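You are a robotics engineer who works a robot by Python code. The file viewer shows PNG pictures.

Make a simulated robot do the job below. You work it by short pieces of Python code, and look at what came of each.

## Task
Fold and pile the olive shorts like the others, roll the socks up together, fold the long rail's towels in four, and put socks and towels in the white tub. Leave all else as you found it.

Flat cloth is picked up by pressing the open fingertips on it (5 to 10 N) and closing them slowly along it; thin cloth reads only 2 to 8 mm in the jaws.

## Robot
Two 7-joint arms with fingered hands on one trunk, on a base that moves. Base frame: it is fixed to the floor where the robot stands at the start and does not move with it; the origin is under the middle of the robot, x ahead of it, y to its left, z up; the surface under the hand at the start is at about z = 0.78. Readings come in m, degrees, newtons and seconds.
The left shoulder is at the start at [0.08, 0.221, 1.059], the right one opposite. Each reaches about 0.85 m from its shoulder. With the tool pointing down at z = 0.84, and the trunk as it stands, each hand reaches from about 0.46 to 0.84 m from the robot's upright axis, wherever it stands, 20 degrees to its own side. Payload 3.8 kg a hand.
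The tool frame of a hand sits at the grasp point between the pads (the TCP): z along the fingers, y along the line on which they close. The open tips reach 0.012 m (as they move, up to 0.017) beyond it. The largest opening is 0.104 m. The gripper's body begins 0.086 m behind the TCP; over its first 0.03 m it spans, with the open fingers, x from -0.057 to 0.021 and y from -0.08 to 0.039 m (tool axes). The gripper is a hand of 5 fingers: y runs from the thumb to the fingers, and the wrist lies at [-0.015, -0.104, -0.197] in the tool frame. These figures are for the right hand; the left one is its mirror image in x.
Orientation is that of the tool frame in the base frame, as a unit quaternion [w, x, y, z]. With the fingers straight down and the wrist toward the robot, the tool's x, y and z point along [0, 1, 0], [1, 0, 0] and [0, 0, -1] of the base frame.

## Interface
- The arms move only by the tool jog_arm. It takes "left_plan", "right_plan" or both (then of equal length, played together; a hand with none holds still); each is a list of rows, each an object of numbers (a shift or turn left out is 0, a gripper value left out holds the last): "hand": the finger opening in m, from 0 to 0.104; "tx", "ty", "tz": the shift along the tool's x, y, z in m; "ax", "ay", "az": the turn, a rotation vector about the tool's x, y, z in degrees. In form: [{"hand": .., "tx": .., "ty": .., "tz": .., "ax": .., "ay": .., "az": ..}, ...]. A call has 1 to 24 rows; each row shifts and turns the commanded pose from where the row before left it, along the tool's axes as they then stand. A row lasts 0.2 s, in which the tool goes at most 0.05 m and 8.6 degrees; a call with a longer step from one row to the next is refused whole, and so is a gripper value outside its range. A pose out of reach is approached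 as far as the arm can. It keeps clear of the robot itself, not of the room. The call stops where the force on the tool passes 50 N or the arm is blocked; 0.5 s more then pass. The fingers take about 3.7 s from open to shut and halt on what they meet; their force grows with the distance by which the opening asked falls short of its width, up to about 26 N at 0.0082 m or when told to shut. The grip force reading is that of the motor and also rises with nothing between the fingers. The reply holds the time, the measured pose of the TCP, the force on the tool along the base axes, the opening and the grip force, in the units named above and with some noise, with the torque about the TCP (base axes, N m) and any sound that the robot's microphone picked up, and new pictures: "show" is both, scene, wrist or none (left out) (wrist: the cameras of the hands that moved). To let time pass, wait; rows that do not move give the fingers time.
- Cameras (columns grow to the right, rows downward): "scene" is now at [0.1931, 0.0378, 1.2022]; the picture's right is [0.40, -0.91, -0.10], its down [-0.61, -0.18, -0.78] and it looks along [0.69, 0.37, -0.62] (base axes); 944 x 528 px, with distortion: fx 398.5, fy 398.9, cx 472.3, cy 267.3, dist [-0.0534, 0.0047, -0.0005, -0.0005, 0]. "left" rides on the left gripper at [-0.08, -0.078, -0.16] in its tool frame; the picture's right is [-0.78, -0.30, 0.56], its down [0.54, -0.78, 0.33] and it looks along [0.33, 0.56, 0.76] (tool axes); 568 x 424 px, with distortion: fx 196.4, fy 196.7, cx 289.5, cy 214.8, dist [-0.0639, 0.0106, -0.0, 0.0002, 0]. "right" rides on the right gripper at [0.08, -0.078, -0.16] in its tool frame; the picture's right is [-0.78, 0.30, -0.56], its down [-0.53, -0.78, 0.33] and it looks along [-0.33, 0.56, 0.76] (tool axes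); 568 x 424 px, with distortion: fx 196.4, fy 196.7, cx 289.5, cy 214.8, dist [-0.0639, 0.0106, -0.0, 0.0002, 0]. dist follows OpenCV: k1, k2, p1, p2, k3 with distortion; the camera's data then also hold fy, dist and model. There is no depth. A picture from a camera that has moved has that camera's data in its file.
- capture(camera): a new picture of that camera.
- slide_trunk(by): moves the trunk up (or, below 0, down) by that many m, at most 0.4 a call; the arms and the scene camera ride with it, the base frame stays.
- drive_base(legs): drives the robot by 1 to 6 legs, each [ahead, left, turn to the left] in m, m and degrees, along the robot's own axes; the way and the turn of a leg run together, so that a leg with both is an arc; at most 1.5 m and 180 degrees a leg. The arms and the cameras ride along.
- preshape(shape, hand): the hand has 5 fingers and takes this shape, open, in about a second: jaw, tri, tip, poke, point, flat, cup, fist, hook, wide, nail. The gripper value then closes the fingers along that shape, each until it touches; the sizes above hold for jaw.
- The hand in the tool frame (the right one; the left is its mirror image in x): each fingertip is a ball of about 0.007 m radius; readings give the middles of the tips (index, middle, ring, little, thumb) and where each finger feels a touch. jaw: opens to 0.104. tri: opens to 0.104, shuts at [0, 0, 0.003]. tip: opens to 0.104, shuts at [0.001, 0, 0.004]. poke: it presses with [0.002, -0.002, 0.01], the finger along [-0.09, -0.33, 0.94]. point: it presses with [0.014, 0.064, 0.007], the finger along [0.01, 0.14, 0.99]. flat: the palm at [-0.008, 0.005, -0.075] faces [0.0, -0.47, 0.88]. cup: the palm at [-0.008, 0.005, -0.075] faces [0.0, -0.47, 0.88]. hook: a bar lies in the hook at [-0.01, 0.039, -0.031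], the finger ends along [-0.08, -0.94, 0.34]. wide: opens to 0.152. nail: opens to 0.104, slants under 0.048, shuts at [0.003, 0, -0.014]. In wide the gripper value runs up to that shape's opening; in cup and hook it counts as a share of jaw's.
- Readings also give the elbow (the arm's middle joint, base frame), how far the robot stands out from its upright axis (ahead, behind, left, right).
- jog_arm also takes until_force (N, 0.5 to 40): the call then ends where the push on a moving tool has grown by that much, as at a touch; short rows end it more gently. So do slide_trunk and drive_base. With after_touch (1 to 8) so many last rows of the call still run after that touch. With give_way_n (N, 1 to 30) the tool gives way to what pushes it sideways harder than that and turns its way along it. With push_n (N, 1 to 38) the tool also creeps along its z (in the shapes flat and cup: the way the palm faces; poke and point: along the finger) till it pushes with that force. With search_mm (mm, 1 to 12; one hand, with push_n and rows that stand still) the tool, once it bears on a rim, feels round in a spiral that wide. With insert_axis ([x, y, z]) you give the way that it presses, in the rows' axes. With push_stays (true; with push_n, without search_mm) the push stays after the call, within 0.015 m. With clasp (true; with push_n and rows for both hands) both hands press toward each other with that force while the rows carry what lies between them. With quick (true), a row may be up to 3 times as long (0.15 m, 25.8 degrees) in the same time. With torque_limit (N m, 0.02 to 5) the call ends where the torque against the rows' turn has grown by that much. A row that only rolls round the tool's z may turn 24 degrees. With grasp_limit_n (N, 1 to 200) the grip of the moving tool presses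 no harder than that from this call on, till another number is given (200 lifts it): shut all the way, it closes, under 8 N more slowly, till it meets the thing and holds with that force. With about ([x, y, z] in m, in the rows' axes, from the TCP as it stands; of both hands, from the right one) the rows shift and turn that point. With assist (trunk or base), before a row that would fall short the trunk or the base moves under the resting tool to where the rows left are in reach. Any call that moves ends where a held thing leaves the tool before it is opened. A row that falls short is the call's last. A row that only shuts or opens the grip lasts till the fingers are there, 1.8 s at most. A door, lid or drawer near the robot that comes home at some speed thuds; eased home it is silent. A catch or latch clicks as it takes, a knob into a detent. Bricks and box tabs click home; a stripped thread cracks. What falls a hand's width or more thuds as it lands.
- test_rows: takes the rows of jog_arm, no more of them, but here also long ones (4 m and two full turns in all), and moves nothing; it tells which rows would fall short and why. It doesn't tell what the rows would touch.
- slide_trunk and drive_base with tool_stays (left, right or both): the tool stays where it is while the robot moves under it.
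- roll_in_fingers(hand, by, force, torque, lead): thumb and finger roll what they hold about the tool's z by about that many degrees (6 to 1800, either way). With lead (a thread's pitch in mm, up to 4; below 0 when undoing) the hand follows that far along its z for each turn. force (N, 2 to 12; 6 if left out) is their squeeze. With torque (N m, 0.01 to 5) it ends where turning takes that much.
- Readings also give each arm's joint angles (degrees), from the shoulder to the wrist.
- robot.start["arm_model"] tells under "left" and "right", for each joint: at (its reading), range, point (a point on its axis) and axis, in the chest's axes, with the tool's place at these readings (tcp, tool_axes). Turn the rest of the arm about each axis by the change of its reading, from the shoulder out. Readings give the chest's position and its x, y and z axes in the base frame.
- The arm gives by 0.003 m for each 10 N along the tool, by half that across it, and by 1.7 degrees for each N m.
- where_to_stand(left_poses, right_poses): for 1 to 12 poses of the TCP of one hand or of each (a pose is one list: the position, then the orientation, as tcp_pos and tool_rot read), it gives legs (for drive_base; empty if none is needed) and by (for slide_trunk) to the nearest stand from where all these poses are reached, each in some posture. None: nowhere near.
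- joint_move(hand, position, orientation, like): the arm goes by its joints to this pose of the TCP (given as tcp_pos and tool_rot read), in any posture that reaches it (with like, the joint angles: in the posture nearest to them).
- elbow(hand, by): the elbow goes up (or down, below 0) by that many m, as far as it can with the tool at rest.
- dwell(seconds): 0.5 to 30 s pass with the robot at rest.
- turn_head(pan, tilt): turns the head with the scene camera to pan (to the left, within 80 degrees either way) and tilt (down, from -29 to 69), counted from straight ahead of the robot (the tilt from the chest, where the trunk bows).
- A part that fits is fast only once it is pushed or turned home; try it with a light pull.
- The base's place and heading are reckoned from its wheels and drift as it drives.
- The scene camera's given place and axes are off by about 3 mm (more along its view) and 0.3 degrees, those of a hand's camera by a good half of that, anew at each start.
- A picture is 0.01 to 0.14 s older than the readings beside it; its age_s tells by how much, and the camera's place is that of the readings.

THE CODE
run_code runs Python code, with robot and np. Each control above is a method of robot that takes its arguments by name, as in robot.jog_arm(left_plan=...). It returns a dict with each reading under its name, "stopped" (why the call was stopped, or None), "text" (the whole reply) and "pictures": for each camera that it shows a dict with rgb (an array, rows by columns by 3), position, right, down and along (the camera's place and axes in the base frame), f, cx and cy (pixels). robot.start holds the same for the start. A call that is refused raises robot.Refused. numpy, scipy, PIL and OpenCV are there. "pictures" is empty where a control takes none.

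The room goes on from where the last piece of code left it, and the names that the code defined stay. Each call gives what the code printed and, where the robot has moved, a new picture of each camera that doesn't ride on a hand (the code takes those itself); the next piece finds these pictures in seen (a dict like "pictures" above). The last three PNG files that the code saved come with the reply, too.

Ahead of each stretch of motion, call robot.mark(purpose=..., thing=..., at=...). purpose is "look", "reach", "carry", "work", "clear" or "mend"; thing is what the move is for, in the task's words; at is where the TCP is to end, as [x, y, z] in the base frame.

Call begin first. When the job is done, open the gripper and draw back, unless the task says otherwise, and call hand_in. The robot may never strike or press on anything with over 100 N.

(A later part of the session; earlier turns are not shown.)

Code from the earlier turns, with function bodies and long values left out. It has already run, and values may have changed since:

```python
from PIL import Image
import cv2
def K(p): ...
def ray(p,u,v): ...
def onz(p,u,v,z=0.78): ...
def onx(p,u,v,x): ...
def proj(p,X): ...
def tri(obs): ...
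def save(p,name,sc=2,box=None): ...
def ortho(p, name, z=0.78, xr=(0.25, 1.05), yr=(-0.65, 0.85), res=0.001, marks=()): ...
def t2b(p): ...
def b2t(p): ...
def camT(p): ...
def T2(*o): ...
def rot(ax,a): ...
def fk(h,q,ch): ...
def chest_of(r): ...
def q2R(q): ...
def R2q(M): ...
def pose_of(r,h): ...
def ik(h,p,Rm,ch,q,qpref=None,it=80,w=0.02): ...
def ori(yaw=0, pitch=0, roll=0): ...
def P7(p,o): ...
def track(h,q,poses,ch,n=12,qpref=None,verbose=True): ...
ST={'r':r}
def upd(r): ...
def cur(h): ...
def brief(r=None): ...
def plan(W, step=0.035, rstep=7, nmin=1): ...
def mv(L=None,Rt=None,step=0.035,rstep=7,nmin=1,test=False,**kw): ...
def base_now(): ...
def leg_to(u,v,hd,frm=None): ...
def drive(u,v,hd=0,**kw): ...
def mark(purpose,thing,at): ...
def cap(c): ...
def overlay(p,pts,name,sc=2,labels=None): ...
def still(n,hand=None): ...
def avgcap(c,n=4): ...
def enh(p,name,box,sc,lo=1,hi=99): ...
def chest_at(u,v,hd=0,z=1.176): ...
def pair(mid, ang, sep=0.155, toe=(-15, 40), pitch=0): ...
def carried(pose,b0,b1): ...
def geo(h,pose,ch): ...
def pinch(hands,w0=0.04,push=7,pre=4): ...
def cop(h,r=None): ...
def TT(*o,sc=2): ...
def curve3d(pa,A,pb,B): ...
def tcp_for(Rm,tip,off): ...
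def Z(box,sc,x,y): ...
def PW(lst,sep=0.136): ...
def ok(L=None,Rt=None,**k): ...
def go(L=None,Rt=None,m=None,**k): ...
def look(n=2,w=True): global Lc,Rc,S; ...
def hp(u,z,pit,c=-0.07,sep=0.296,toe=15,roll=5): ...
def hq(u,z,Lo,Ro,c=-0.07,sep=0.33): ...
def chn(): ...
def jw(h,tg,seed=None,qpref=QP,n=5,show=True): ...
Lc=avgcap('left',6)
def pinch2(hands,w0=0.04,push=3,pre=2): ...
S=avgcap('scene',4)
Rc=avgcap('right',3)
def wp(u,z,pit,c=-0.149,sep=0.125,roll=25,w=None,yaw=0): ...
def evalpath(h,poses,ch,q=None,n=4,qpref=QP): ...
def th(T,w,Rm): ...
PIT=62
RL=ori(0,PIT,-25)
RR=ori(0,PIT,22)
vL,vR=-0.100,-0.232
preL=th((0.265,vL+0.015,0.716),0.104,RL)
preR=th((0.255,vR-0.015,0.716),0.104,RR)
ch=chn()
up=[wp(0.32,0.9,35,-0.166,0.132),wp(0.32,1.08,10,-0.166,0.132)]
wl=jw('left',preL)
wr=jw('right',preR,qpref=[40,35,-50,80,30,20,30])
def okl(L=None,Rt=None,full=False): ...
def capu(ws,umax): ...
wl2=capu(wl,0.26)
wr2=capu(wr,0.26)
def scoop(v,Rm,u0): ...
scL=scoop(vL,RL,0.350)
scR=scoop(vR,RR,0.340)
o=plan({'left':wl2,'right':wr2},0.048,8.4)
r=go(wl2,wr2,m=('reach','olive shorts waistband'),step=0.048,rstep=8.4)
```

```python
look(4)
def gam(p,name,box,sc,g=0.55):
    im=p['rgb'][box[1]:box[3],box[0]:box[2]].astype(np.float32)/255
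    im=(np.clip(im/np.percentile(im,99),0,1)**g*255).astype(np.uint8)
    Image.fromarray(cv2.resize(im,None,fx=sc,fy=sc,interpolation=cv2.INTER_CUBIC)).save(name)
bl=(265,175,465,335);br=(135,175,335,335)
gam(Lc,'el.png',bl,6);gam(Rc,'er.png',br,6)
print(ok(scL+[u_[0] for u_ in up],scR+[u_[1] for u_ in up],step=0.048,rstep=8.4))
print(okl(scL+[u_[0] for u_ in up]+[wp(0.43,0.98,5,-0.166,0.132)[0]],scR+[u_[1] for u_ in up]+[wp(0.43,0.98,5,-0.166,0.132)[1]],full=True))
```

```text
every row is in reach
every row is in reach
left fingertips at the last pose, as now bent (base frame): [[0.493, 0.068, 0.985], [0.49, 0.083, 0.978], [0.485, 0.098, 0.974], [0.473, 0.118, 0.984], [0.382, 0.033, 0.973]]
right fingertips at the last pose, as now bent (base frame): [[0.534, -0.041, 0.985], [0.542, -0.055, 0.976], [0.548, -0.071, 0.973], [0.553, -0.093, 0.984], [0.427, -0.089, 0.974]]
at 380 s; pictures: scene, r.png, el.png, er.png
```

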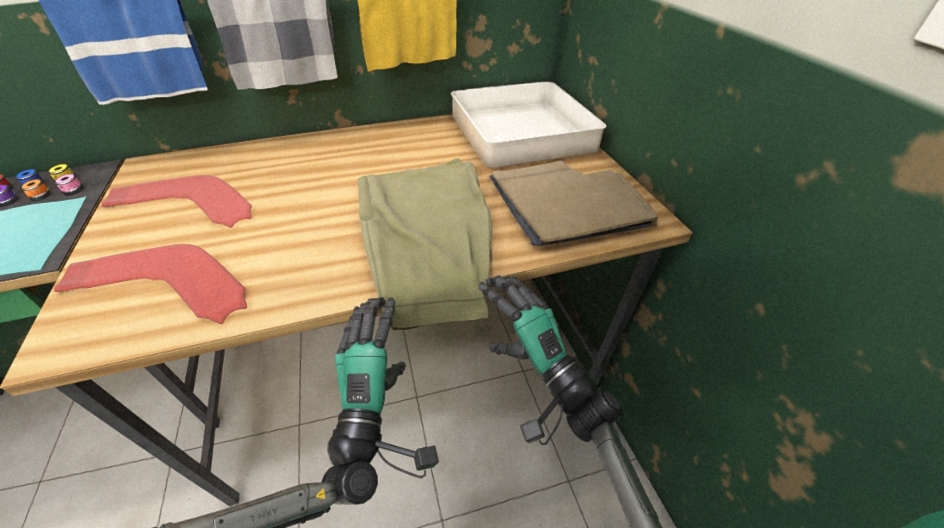

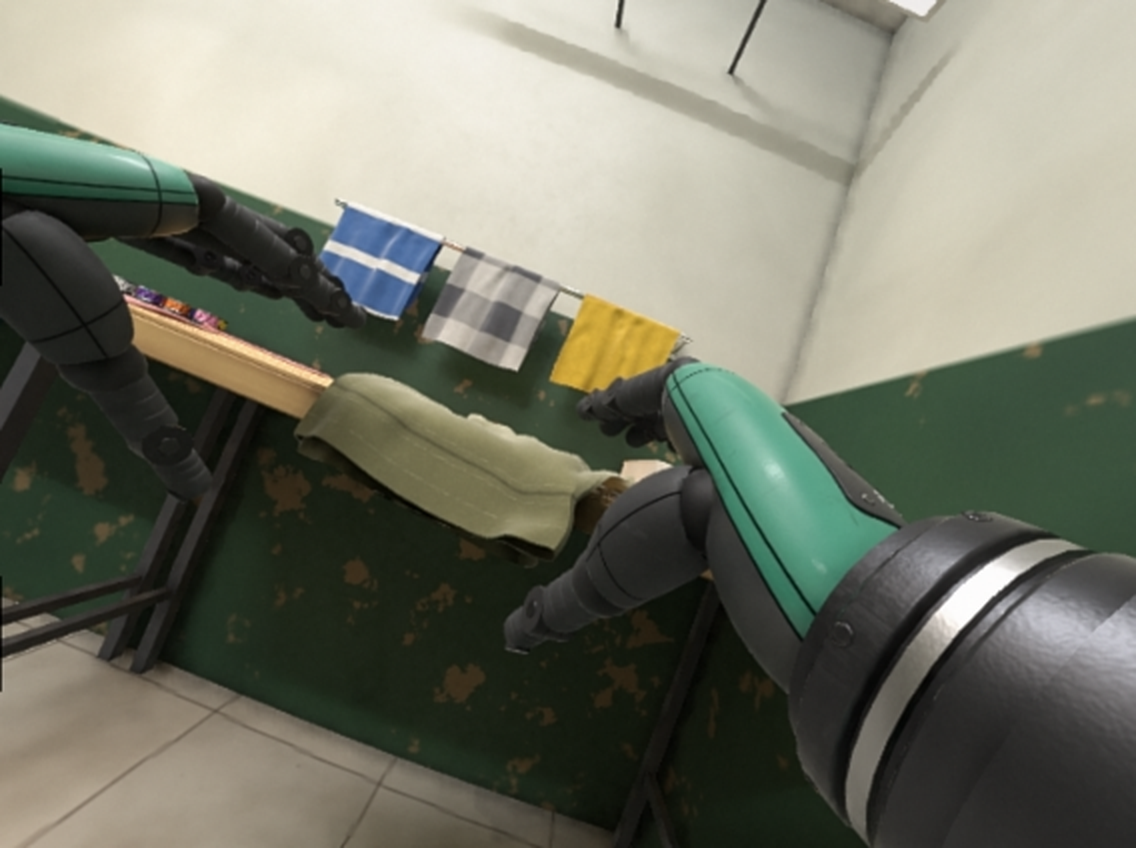

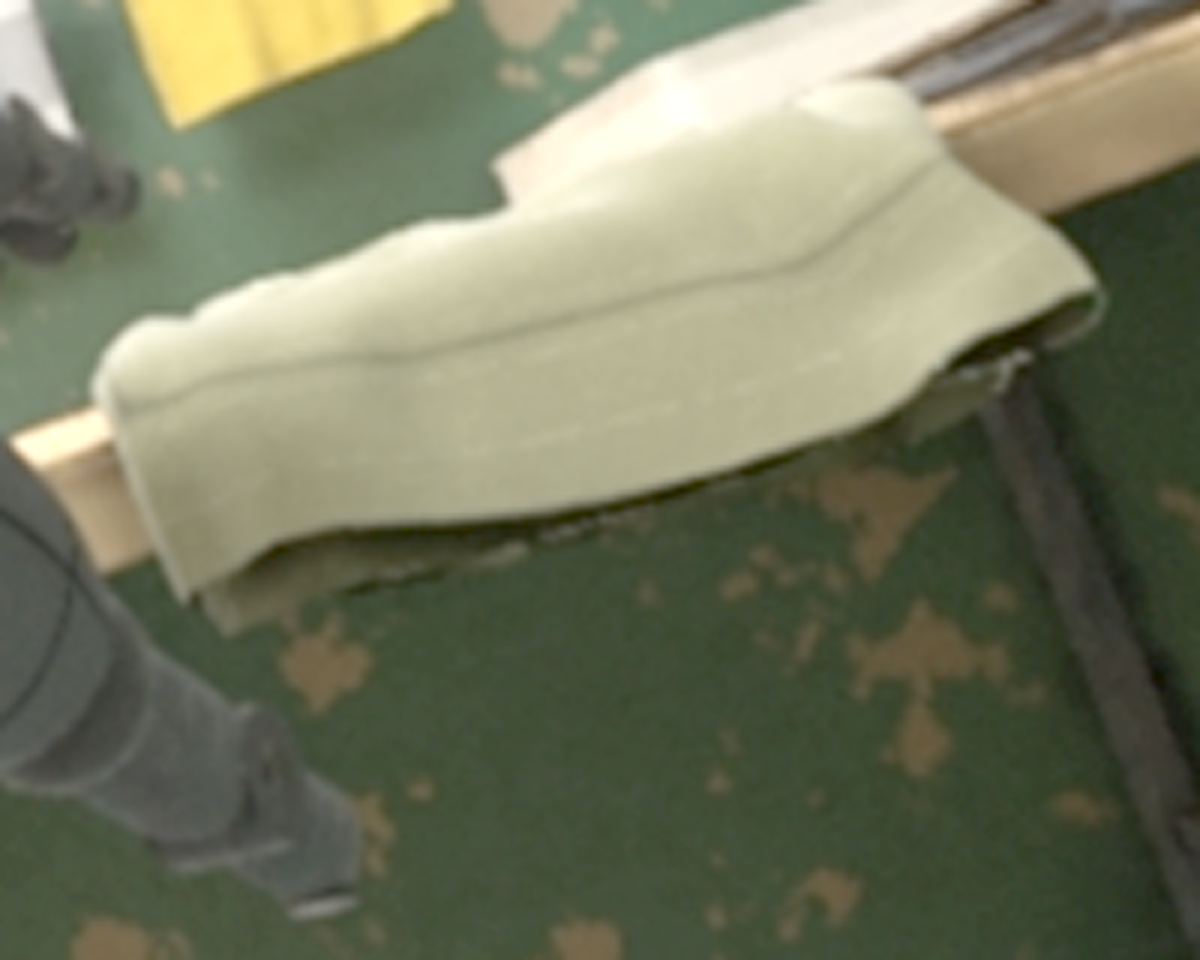

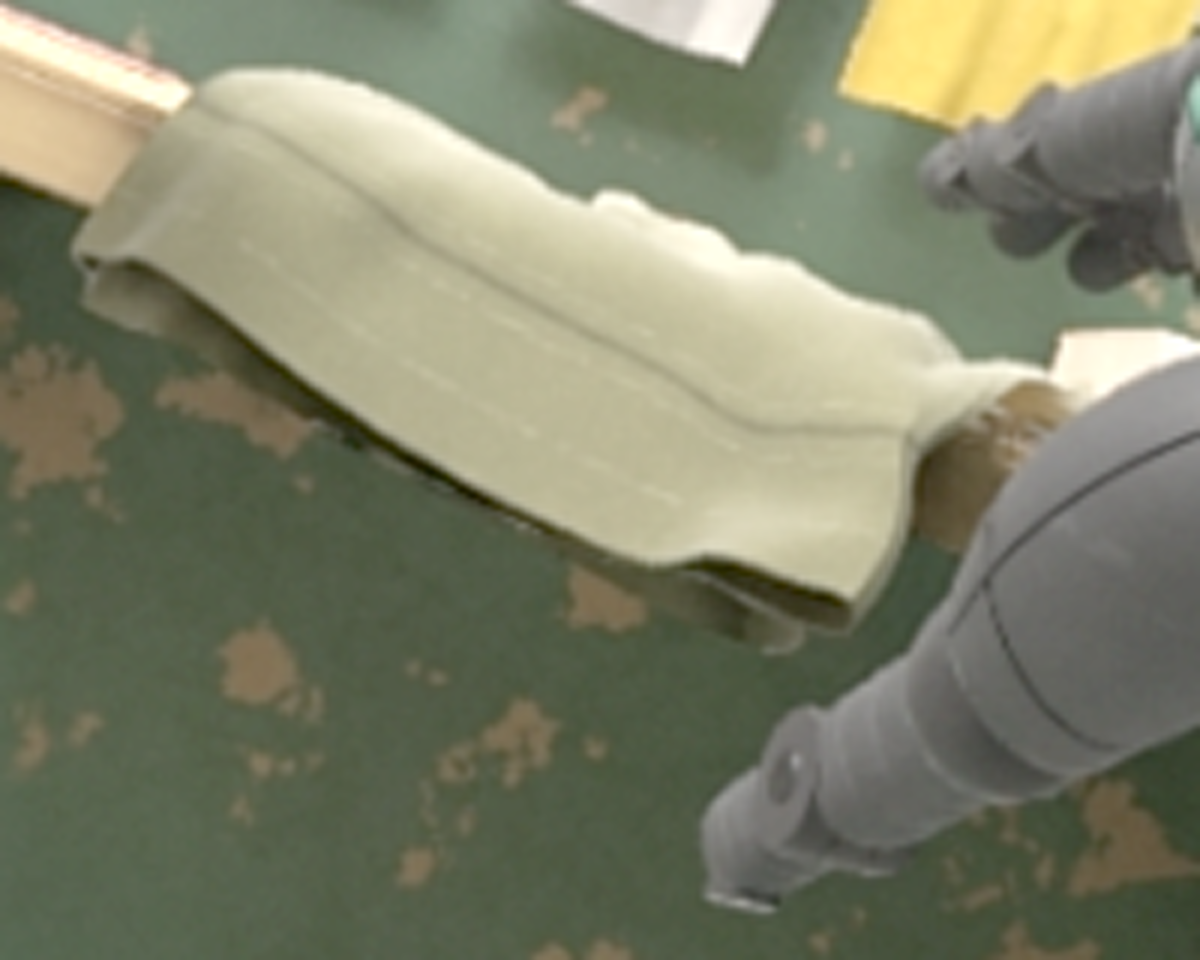

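```python
def T2(a,b,bl_=None,br_=None,sc=6): return TT((Lc,)+Z(bl_ or bl,sc,*a),(Rc,)+Z(br_ or br,sc,*b))
print('left top corner');T2((185,600),(75,255))
print('left inner corner');T2((228,634),(85,305))
print('right top corner');T2((1098,290),(852,603))
print('right lower corner');T2((1005,392),(785,650))
print('right dip');T2((900,405),(655,565))
print('seam left/right');T2((112,418),(193,103));T2((942,155),(905,432))
# table lower edge
for x,y,p,b in [(105,573,Lc,bl),(1190,172,Lc,bl),(5,172,Rc,br),(88,208,Rc,br)]:
    U=Z(b,6,x,y);d=ray(p,U[0]/2,U[1]/2);o=np.array(p['position'])
    print([np.round(o+d*(u-o[0])/d[0],4).tolist() for u in (0.35,0.36)])
for x,y,p,b in [(35,470,Lc,bl),(1190,30,Lc,bl),(5,45,Rc,br)]:
    U=Z(b,6,x,y);d=ray(p,U[0]/2,U[1]/2);o=np.array(p['position'])
    print('top',[np.round(o+d*(u-o[0])/d[0],4).tolist() for u in (0.35,0.36)])
print(onz(S,10,385,0.778),onz(S,350,308,0.778),onz(S,690,232,0.778))
```

```text
left top corner
   [ 0.332  -0.0763  0.7418] [[-0.1, -0.2], [-0.1, 0.2]]
left inner corner
   [ 0.333  -0.0819  0.7327] [[-0.1, -0.4], [-0.2, 0.3]]
right top corner
   [ 0.3017 -0.2502  0.7409] [[-0.2, -0.3], [-0.1, 0.4]]
right lower corner
   [ 0.3268 -0.2431  0.7229] [[0.0, 0.1], [0.1, -0.1]]
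right dip
   [ 0.313  -0.2138  0.7321] [[-0.1, -0.2], [-0.1, 0.2]]
seam left/right
   [ 0.3529 -0.0736  0.7795] [[-0.1, -0.2], [-0.1, 0.2]]
   [ 0.3261 -0.2496  0.7715] [[-0.2, -0.3], [-0.1, 0.3]]
[[0.35, -0.0613, 0.7491], [0.36, -0.0602, 0.7476]]
[[0.35, -0.3199, 0.746], [0.36, -0.329, 0.7444]]
[[0.35, -0.0421, 0.7498], [0.36, -0.0349, 0.7484]]
[[0.35, -0.0632, 0.7494], [0.36, -0.0568, 0.7481]]
top [[0.35, -0.0546, 0.7745], [0.36, -0.0532, 0.774]]
top [[0.35, -0.3343, 0.7757], [0.36, -0.344, 0.7752]]
top [[0.35, -0.0295, 0.776], [0.36, -0.0218, 0.7756]]
[0.3626 0.4925 0.778 ] [ 0.3661 -0.0215  0.778 ] [ 0.364  -0.7299  0.778 ]
at 380 s; pictures: none, as the robot has not moved
```

```python
PIT=72;RL=ori(0,PIT,-25);RR=ori(0,PIT,22)
def scoop(v,Rm,du,sg):
    ws=[0.104,0.085,0.066,0.045,0.022,0.0];us=[0.355,0.352,0.344,0.335,0.331,0.330];zs=[0.700,0.722,0.743,0.763,0.778,0.786]
    a=[th((0.30+du,v+sg*0.008,0.700),0.104,Rm),th((us[0]+du,v,zs[0]),0.104,Rm)]
    b=[th((np.interp(w,ws[::-1],us[::-1])+du,v,np.interp(w,ws[::-1],zs[::-1])),w,Rm) for w in np.linspace(0.104,0,19)[1:]]
    return a,b
aL,bL=scoop(-0.102,RL,0,1);aR,bR=scoop(-0.225,RR,-0.008,-1)
c=-0.1635;SEP=0.123
up=[wp(0.32,0.9,38,c,SEP),wp(0.32,1.05,10,c,SEP)]
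t=okl(aL+bL[::4]+[u_[0] for u_ in up],aR+bR[::4]+[u_[1] for u_ in up]);print(t)
if 'every row' in t:
    r=go(aL,aR,m=('reach','olive shorts waistband'),step=0.02,rstep=5)
    if r and not r['stopped']:
        look(2);gam(Lc,'el.png',(200,150,465,350),5);gam(Rc,'er.png',(120,150,385,350),5)
```

```text
every row is in reach
left [ 0.371  -0.1002  0.7581] z [ 0.86 -0.42 -0.27] y [0.3  0.   0.95] F [ 1.0099  1.8655 -1.1   ] w 0.1011 g 0.0 q [44, 15, -88, 48, -91, -70, 160] elb [0.02 0.18 0.94]
right [ 0.3626 -0.2273  0.7576] z [ 0.88  0.38 -0.29] y [0.31 0.   0.95] F [-0.8788  0.2185 -1.8   ] w 0.103 g 0.1 q [27, -2, -2, 39, 150, -56, -146] elb [-0.1  -0.28  0.91]
t 382.0 base [-0.2388 -0.0445] -9.9 chest z 1.1739
at 382 s; pictures: scene, r.png, el.png, er.png
```

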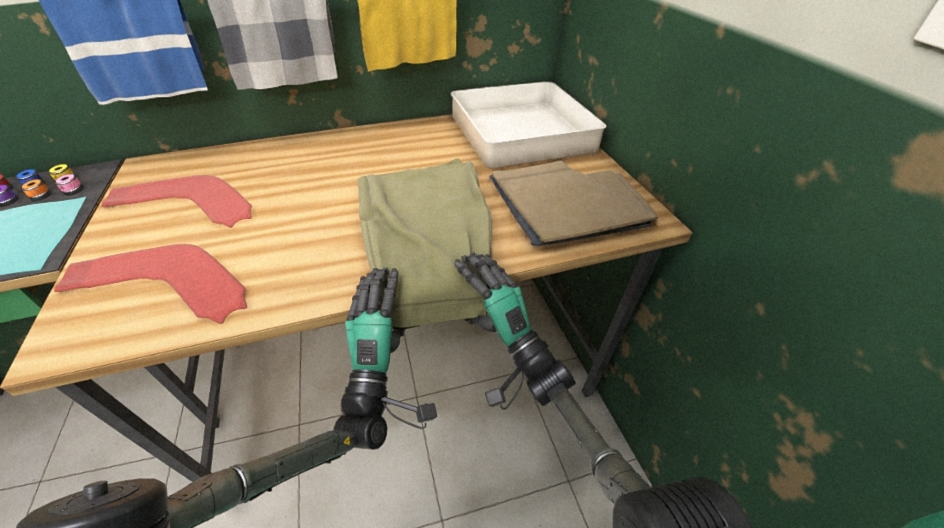

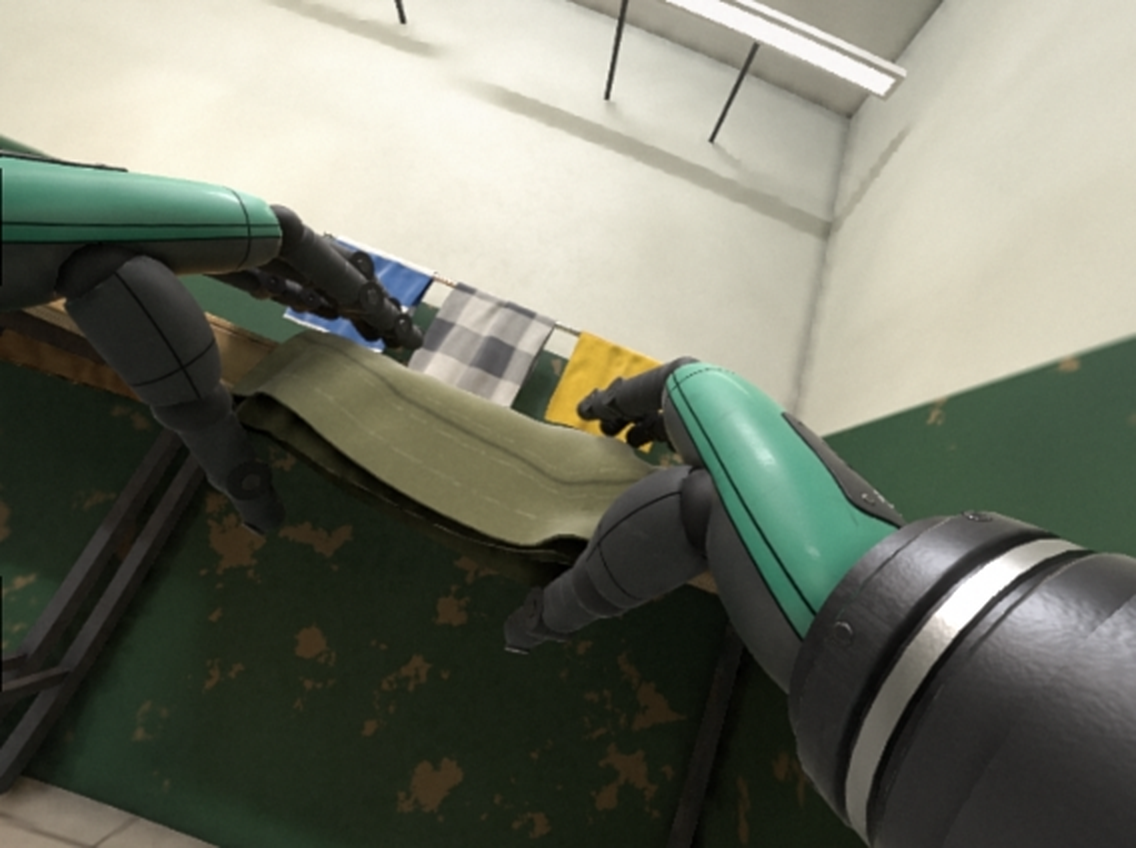

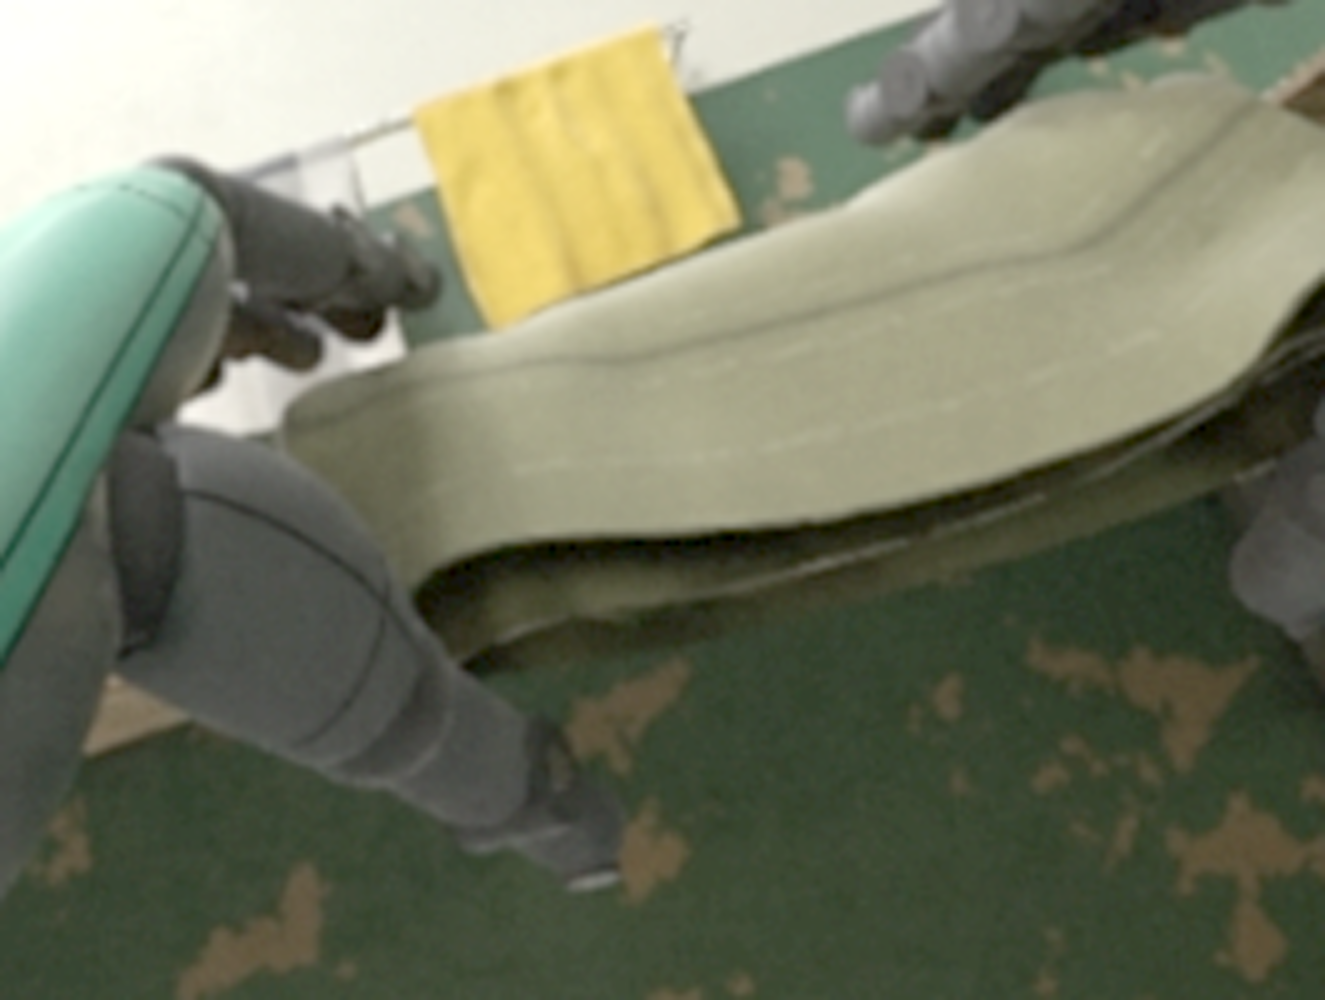

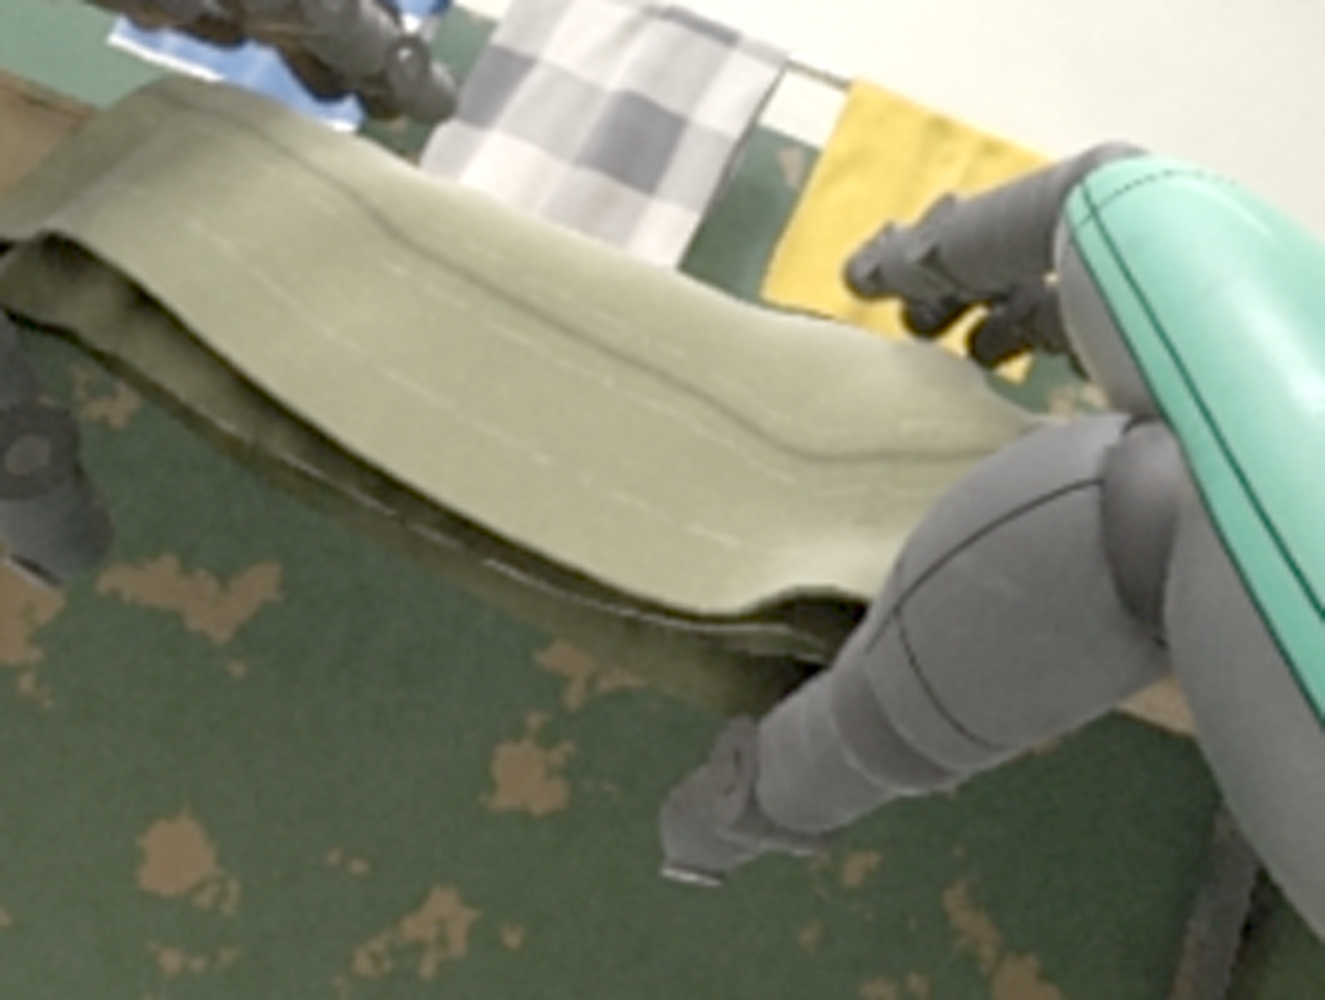

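```python
aL,bL=scoop(-0.106,RL,0,1)
r=go(bL+[bL[-1]]*3,bR+[bR[-1]]*3,m=('reach','olive shorts waistband'),step=0.02,rstep=5)
print(r['stopped'] if r else None)
look(2);gam(Lc,'el.png',(200,130,465,330),5);gam(Rc,'er.png',(120,130,385,330),5)
```

```text
left [ 0.3301 -0.1055  0.7945] z [ 0.86 -0.42 -0.28] y [ 0.31 -0.01  0.95] F [ 1.0382  0.7888 -0.4   ] w 0.0 g 25.8 q [41, 25, -86, 71, -89, -69, 146] elb [0.02 0.23 0.94]
right [ 0.3218 -0.2252  0.7946] z [ 0.89  0.37 -0.28] y [0.3  0.   0.95] F [ 0.2287  1.1949 -1.7   ] w 0.019 g 26.1 q [12, 0, -3, 67, 146, -46, -139] elb [-0.18 -0.28  0.88]
t 386.7 base [-0.2388 -0.0445] -9.9 chest z 1.1739
None
at 388 s; pictures: scene, r.png, el.png, er.png
```

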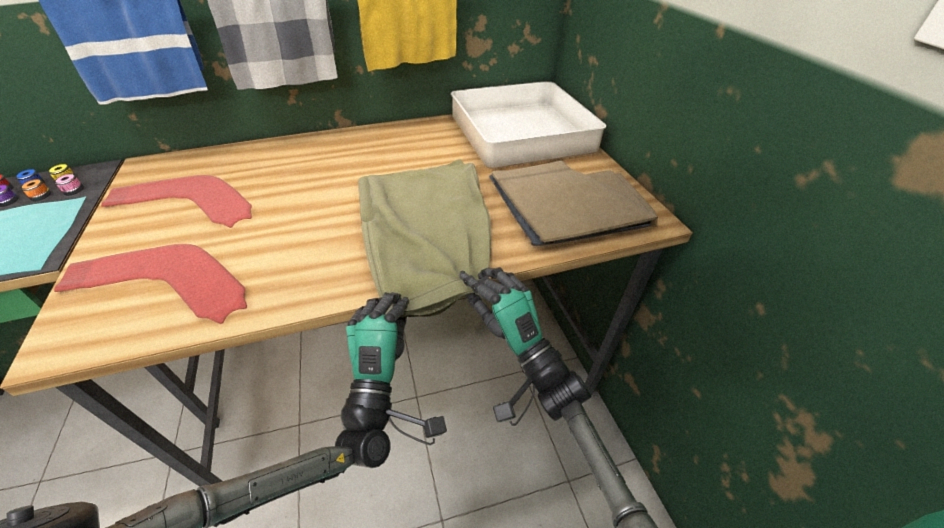

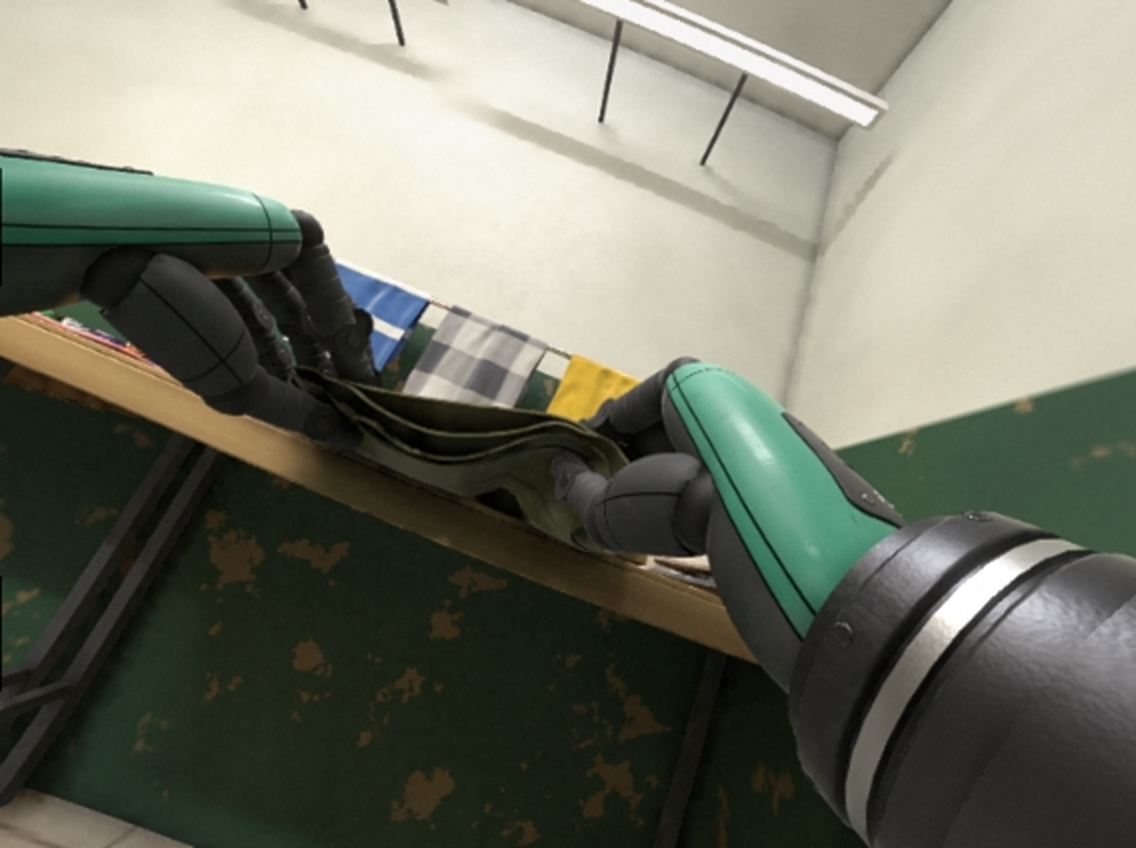

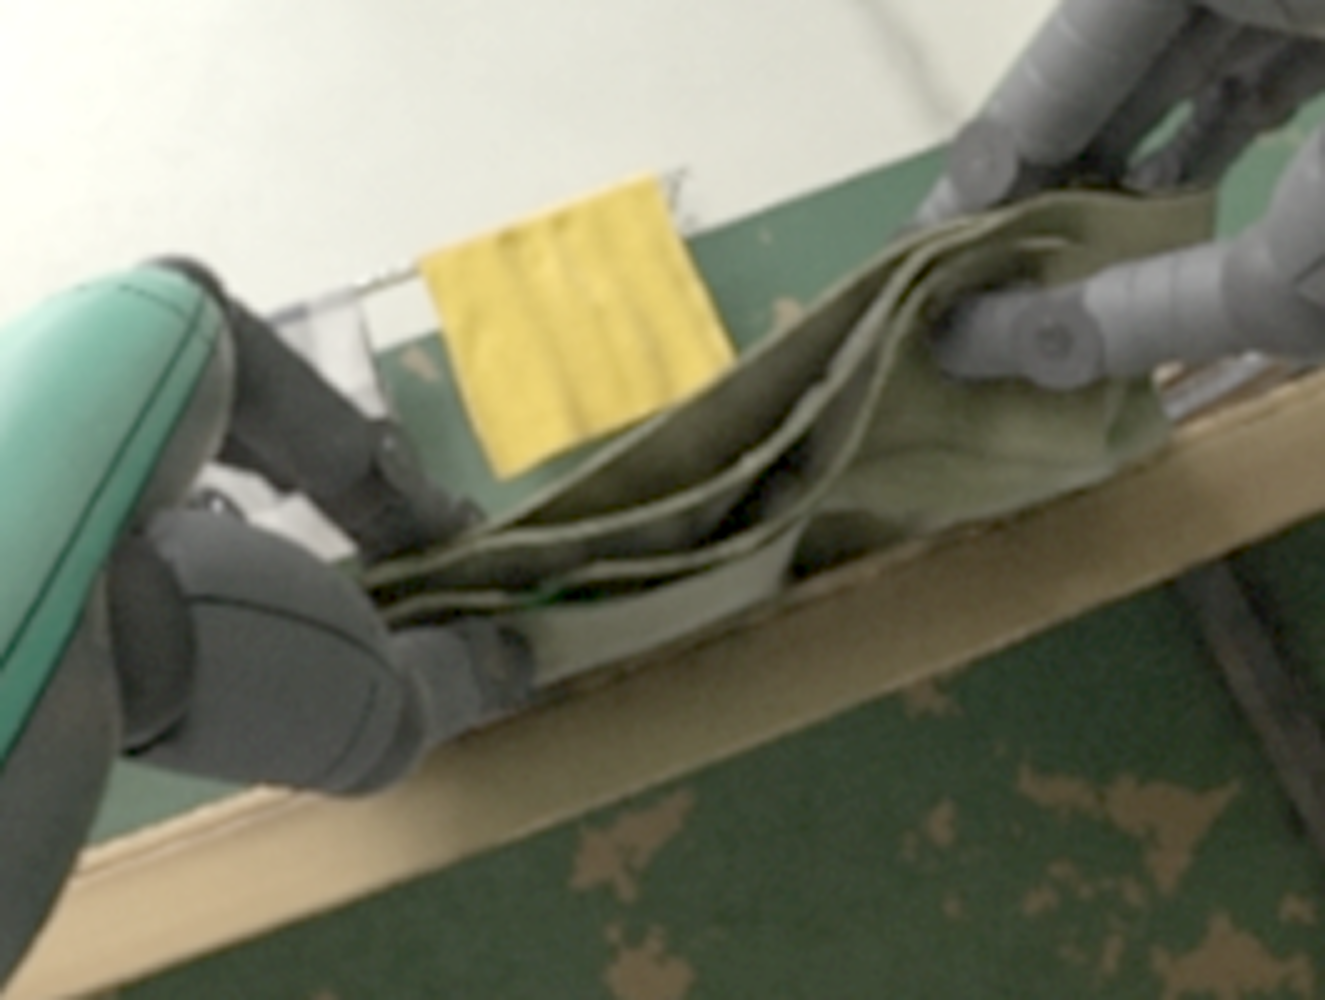

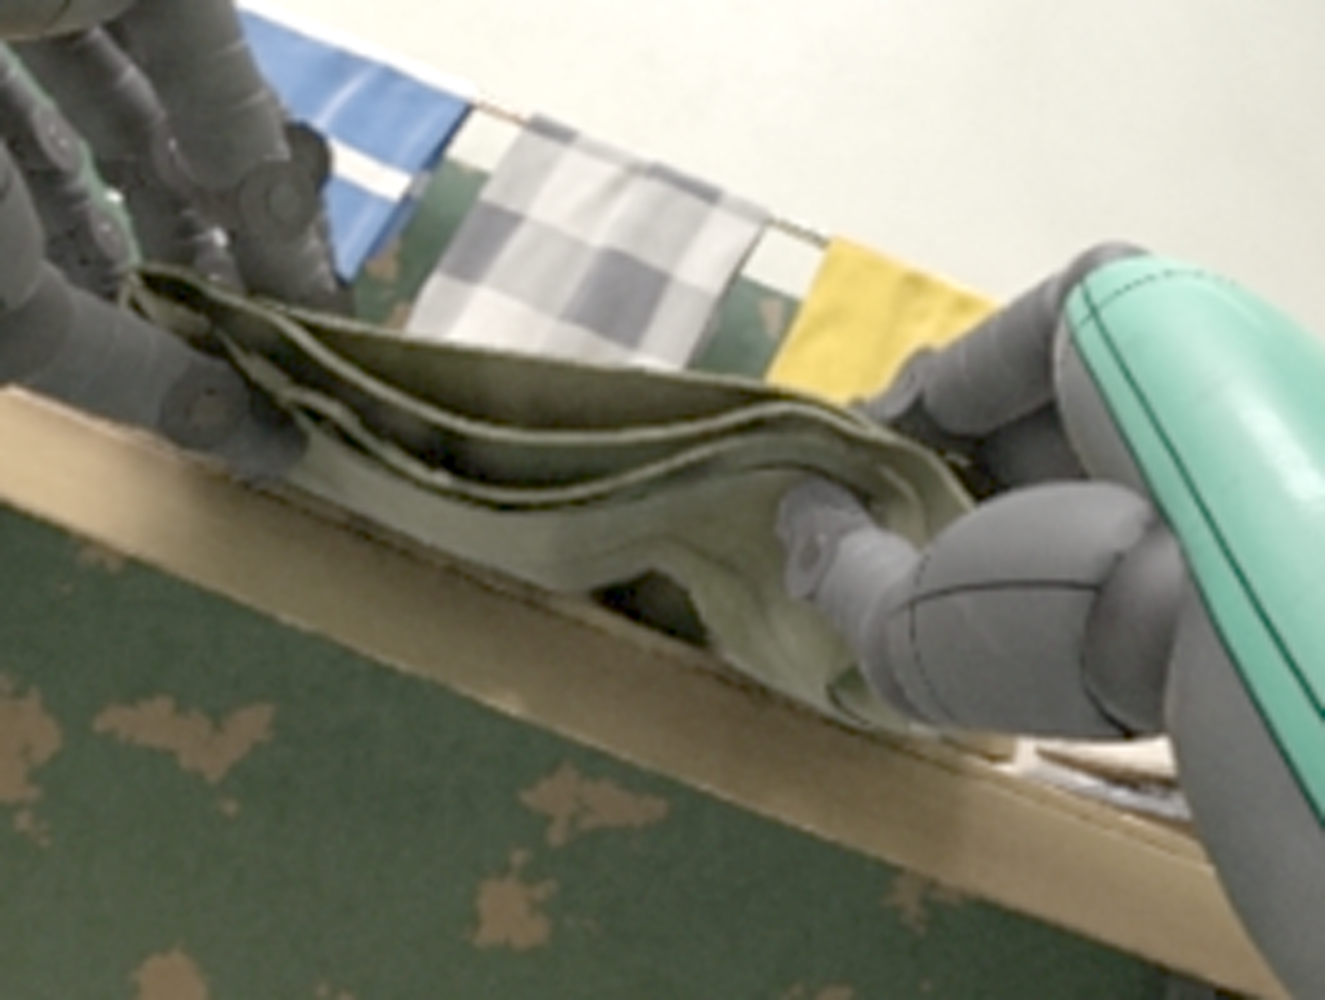

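```python
for l in ST['r']['text'].split('\n'):
    if 'finger' in l or 'touch' in l or 'feel' in l: print(l)
r=upd(robot.capture('scene')) if False else None
print([k for k in ST['r'].keys()])
enh(S,'e.png',(330,240,570,360),6,1,99)
```

```text
left_fingertips: [[-0.0055, 0.0047, 0.0034], [0.0118, 0.005, 0.0046], [0.0281, 0.0009, 0.0014], [0.0433, 0.0023, -0.0124], [-0.0007, -0.0122, 0.0039]]
right_fingertips: [[0.0062, 0.0429, 0.0066], [-0.013, 0.0039, 0.006], [-0.028, 0.0198, 0.0003], [-0.0427, 0.0203, -0.011], [0.0049, 0.0048, -0.0001]]
['stopped', 'text', 't', 'left_tcp_pos', 'left_tool_rot', 'left_force', 'left_mean force', 'left_wrist_torque', 'left_grip_width', 'left_grasp_force', 'left_shape', 'left_fingertips', 'left_joint angles', 'left_elbow', 'right_tcp_pos', 'right_tool_rot', 'right_force', 'right_mean force', 'right_wrist_torque', 'right_grip_width', 'right_grasp_force', 'right_shape', 'right_fingertips', 'right_joint angles', 'right_elbow', "left joints allow a turn about the tool's z of", "right joints allow a turn about the tool's z of", 'trunk travel left (down, up)', 'robot x, y, heading', 'stands out', 'chest position', 'chest axes', 'head pan, tilt', 'stops so far', 'pictures']
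at 388 s; pictures: e.png
```

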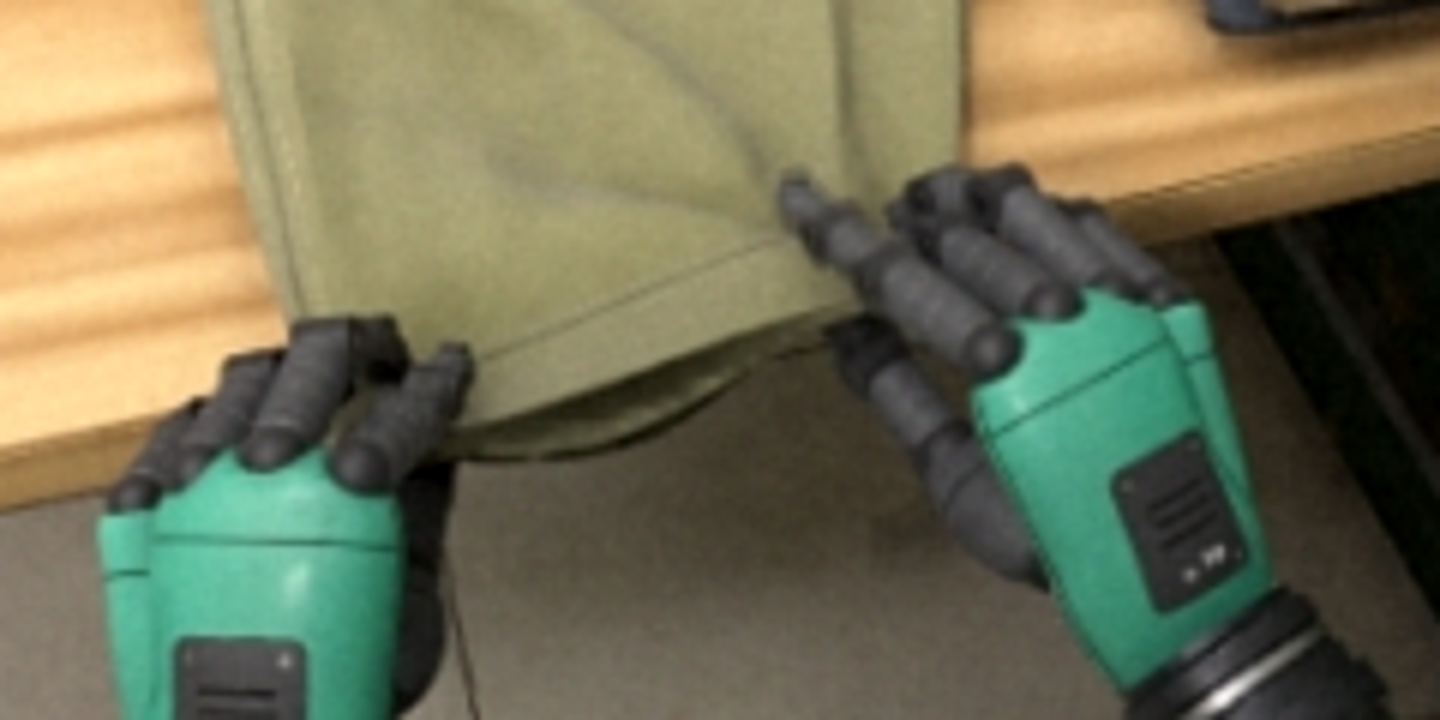

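```python
mark('mend','olive shorts waistband',cur('right')[0])
r=upd(robot.jog_arm(right_plan=still(1,0.032)+still(1,0.0)+still(2)))
brief()
def tips():
    for l in ST['r']['text'].split('\n'):
        if 'fingertips' in l or 'touch' in l or 'feel' in l: print(l)
tips()
look(2);gam(Lc,'el.png',(200,130,465,330),5);gam(Rc,'er.png',(120,130,385,330),5)
```

```text
left [ 0.3301 -0.1053  0.7945] z [ 0.86 -0.42 -0.28] y [ 0.31 -0.01  0.95] F [ 0.7427  1.4312 -0.8   ] w 0.0 g 25.8 q [41, 25, -86, 71, -89, -69, 146] elb [0.02 0.23 0.94]
right [ 0.321  -0.2255  0.7942] z [ 0.89  0.37 -0.28] y [0.3  0.   0.95] F [-0.4587  0.4895 -1.4   ] w 0.0 g 25.8 q [12, 0, -3, 67, 146, -46, -139] elb [-0.18 -0.28  0.88]
t 390.9 base [-0.2388 -0.0445] -9.9 chest z 1.1739
left_fingertips: [[-0.0059, 0.0043, 0.0066], [0.0066, 0.0051, 0.005], [0.0287, 0.0, 0.0007], [0.0433, 0.0023, -0.0124], [-0.0004, -0.0121, 0.0045]]
right_fingertips: [[0.0074, 0.0045, 0.0046], [-0.0093, 0.0041, 0.0046], [-0.0274, 0.0001, -0.0001], [-0.0415, 0.0018, -0.0116], [0.0007, -0.0098, 0.003]]
at 391 s; pictures: scene, r.png, el.png, er.png
```

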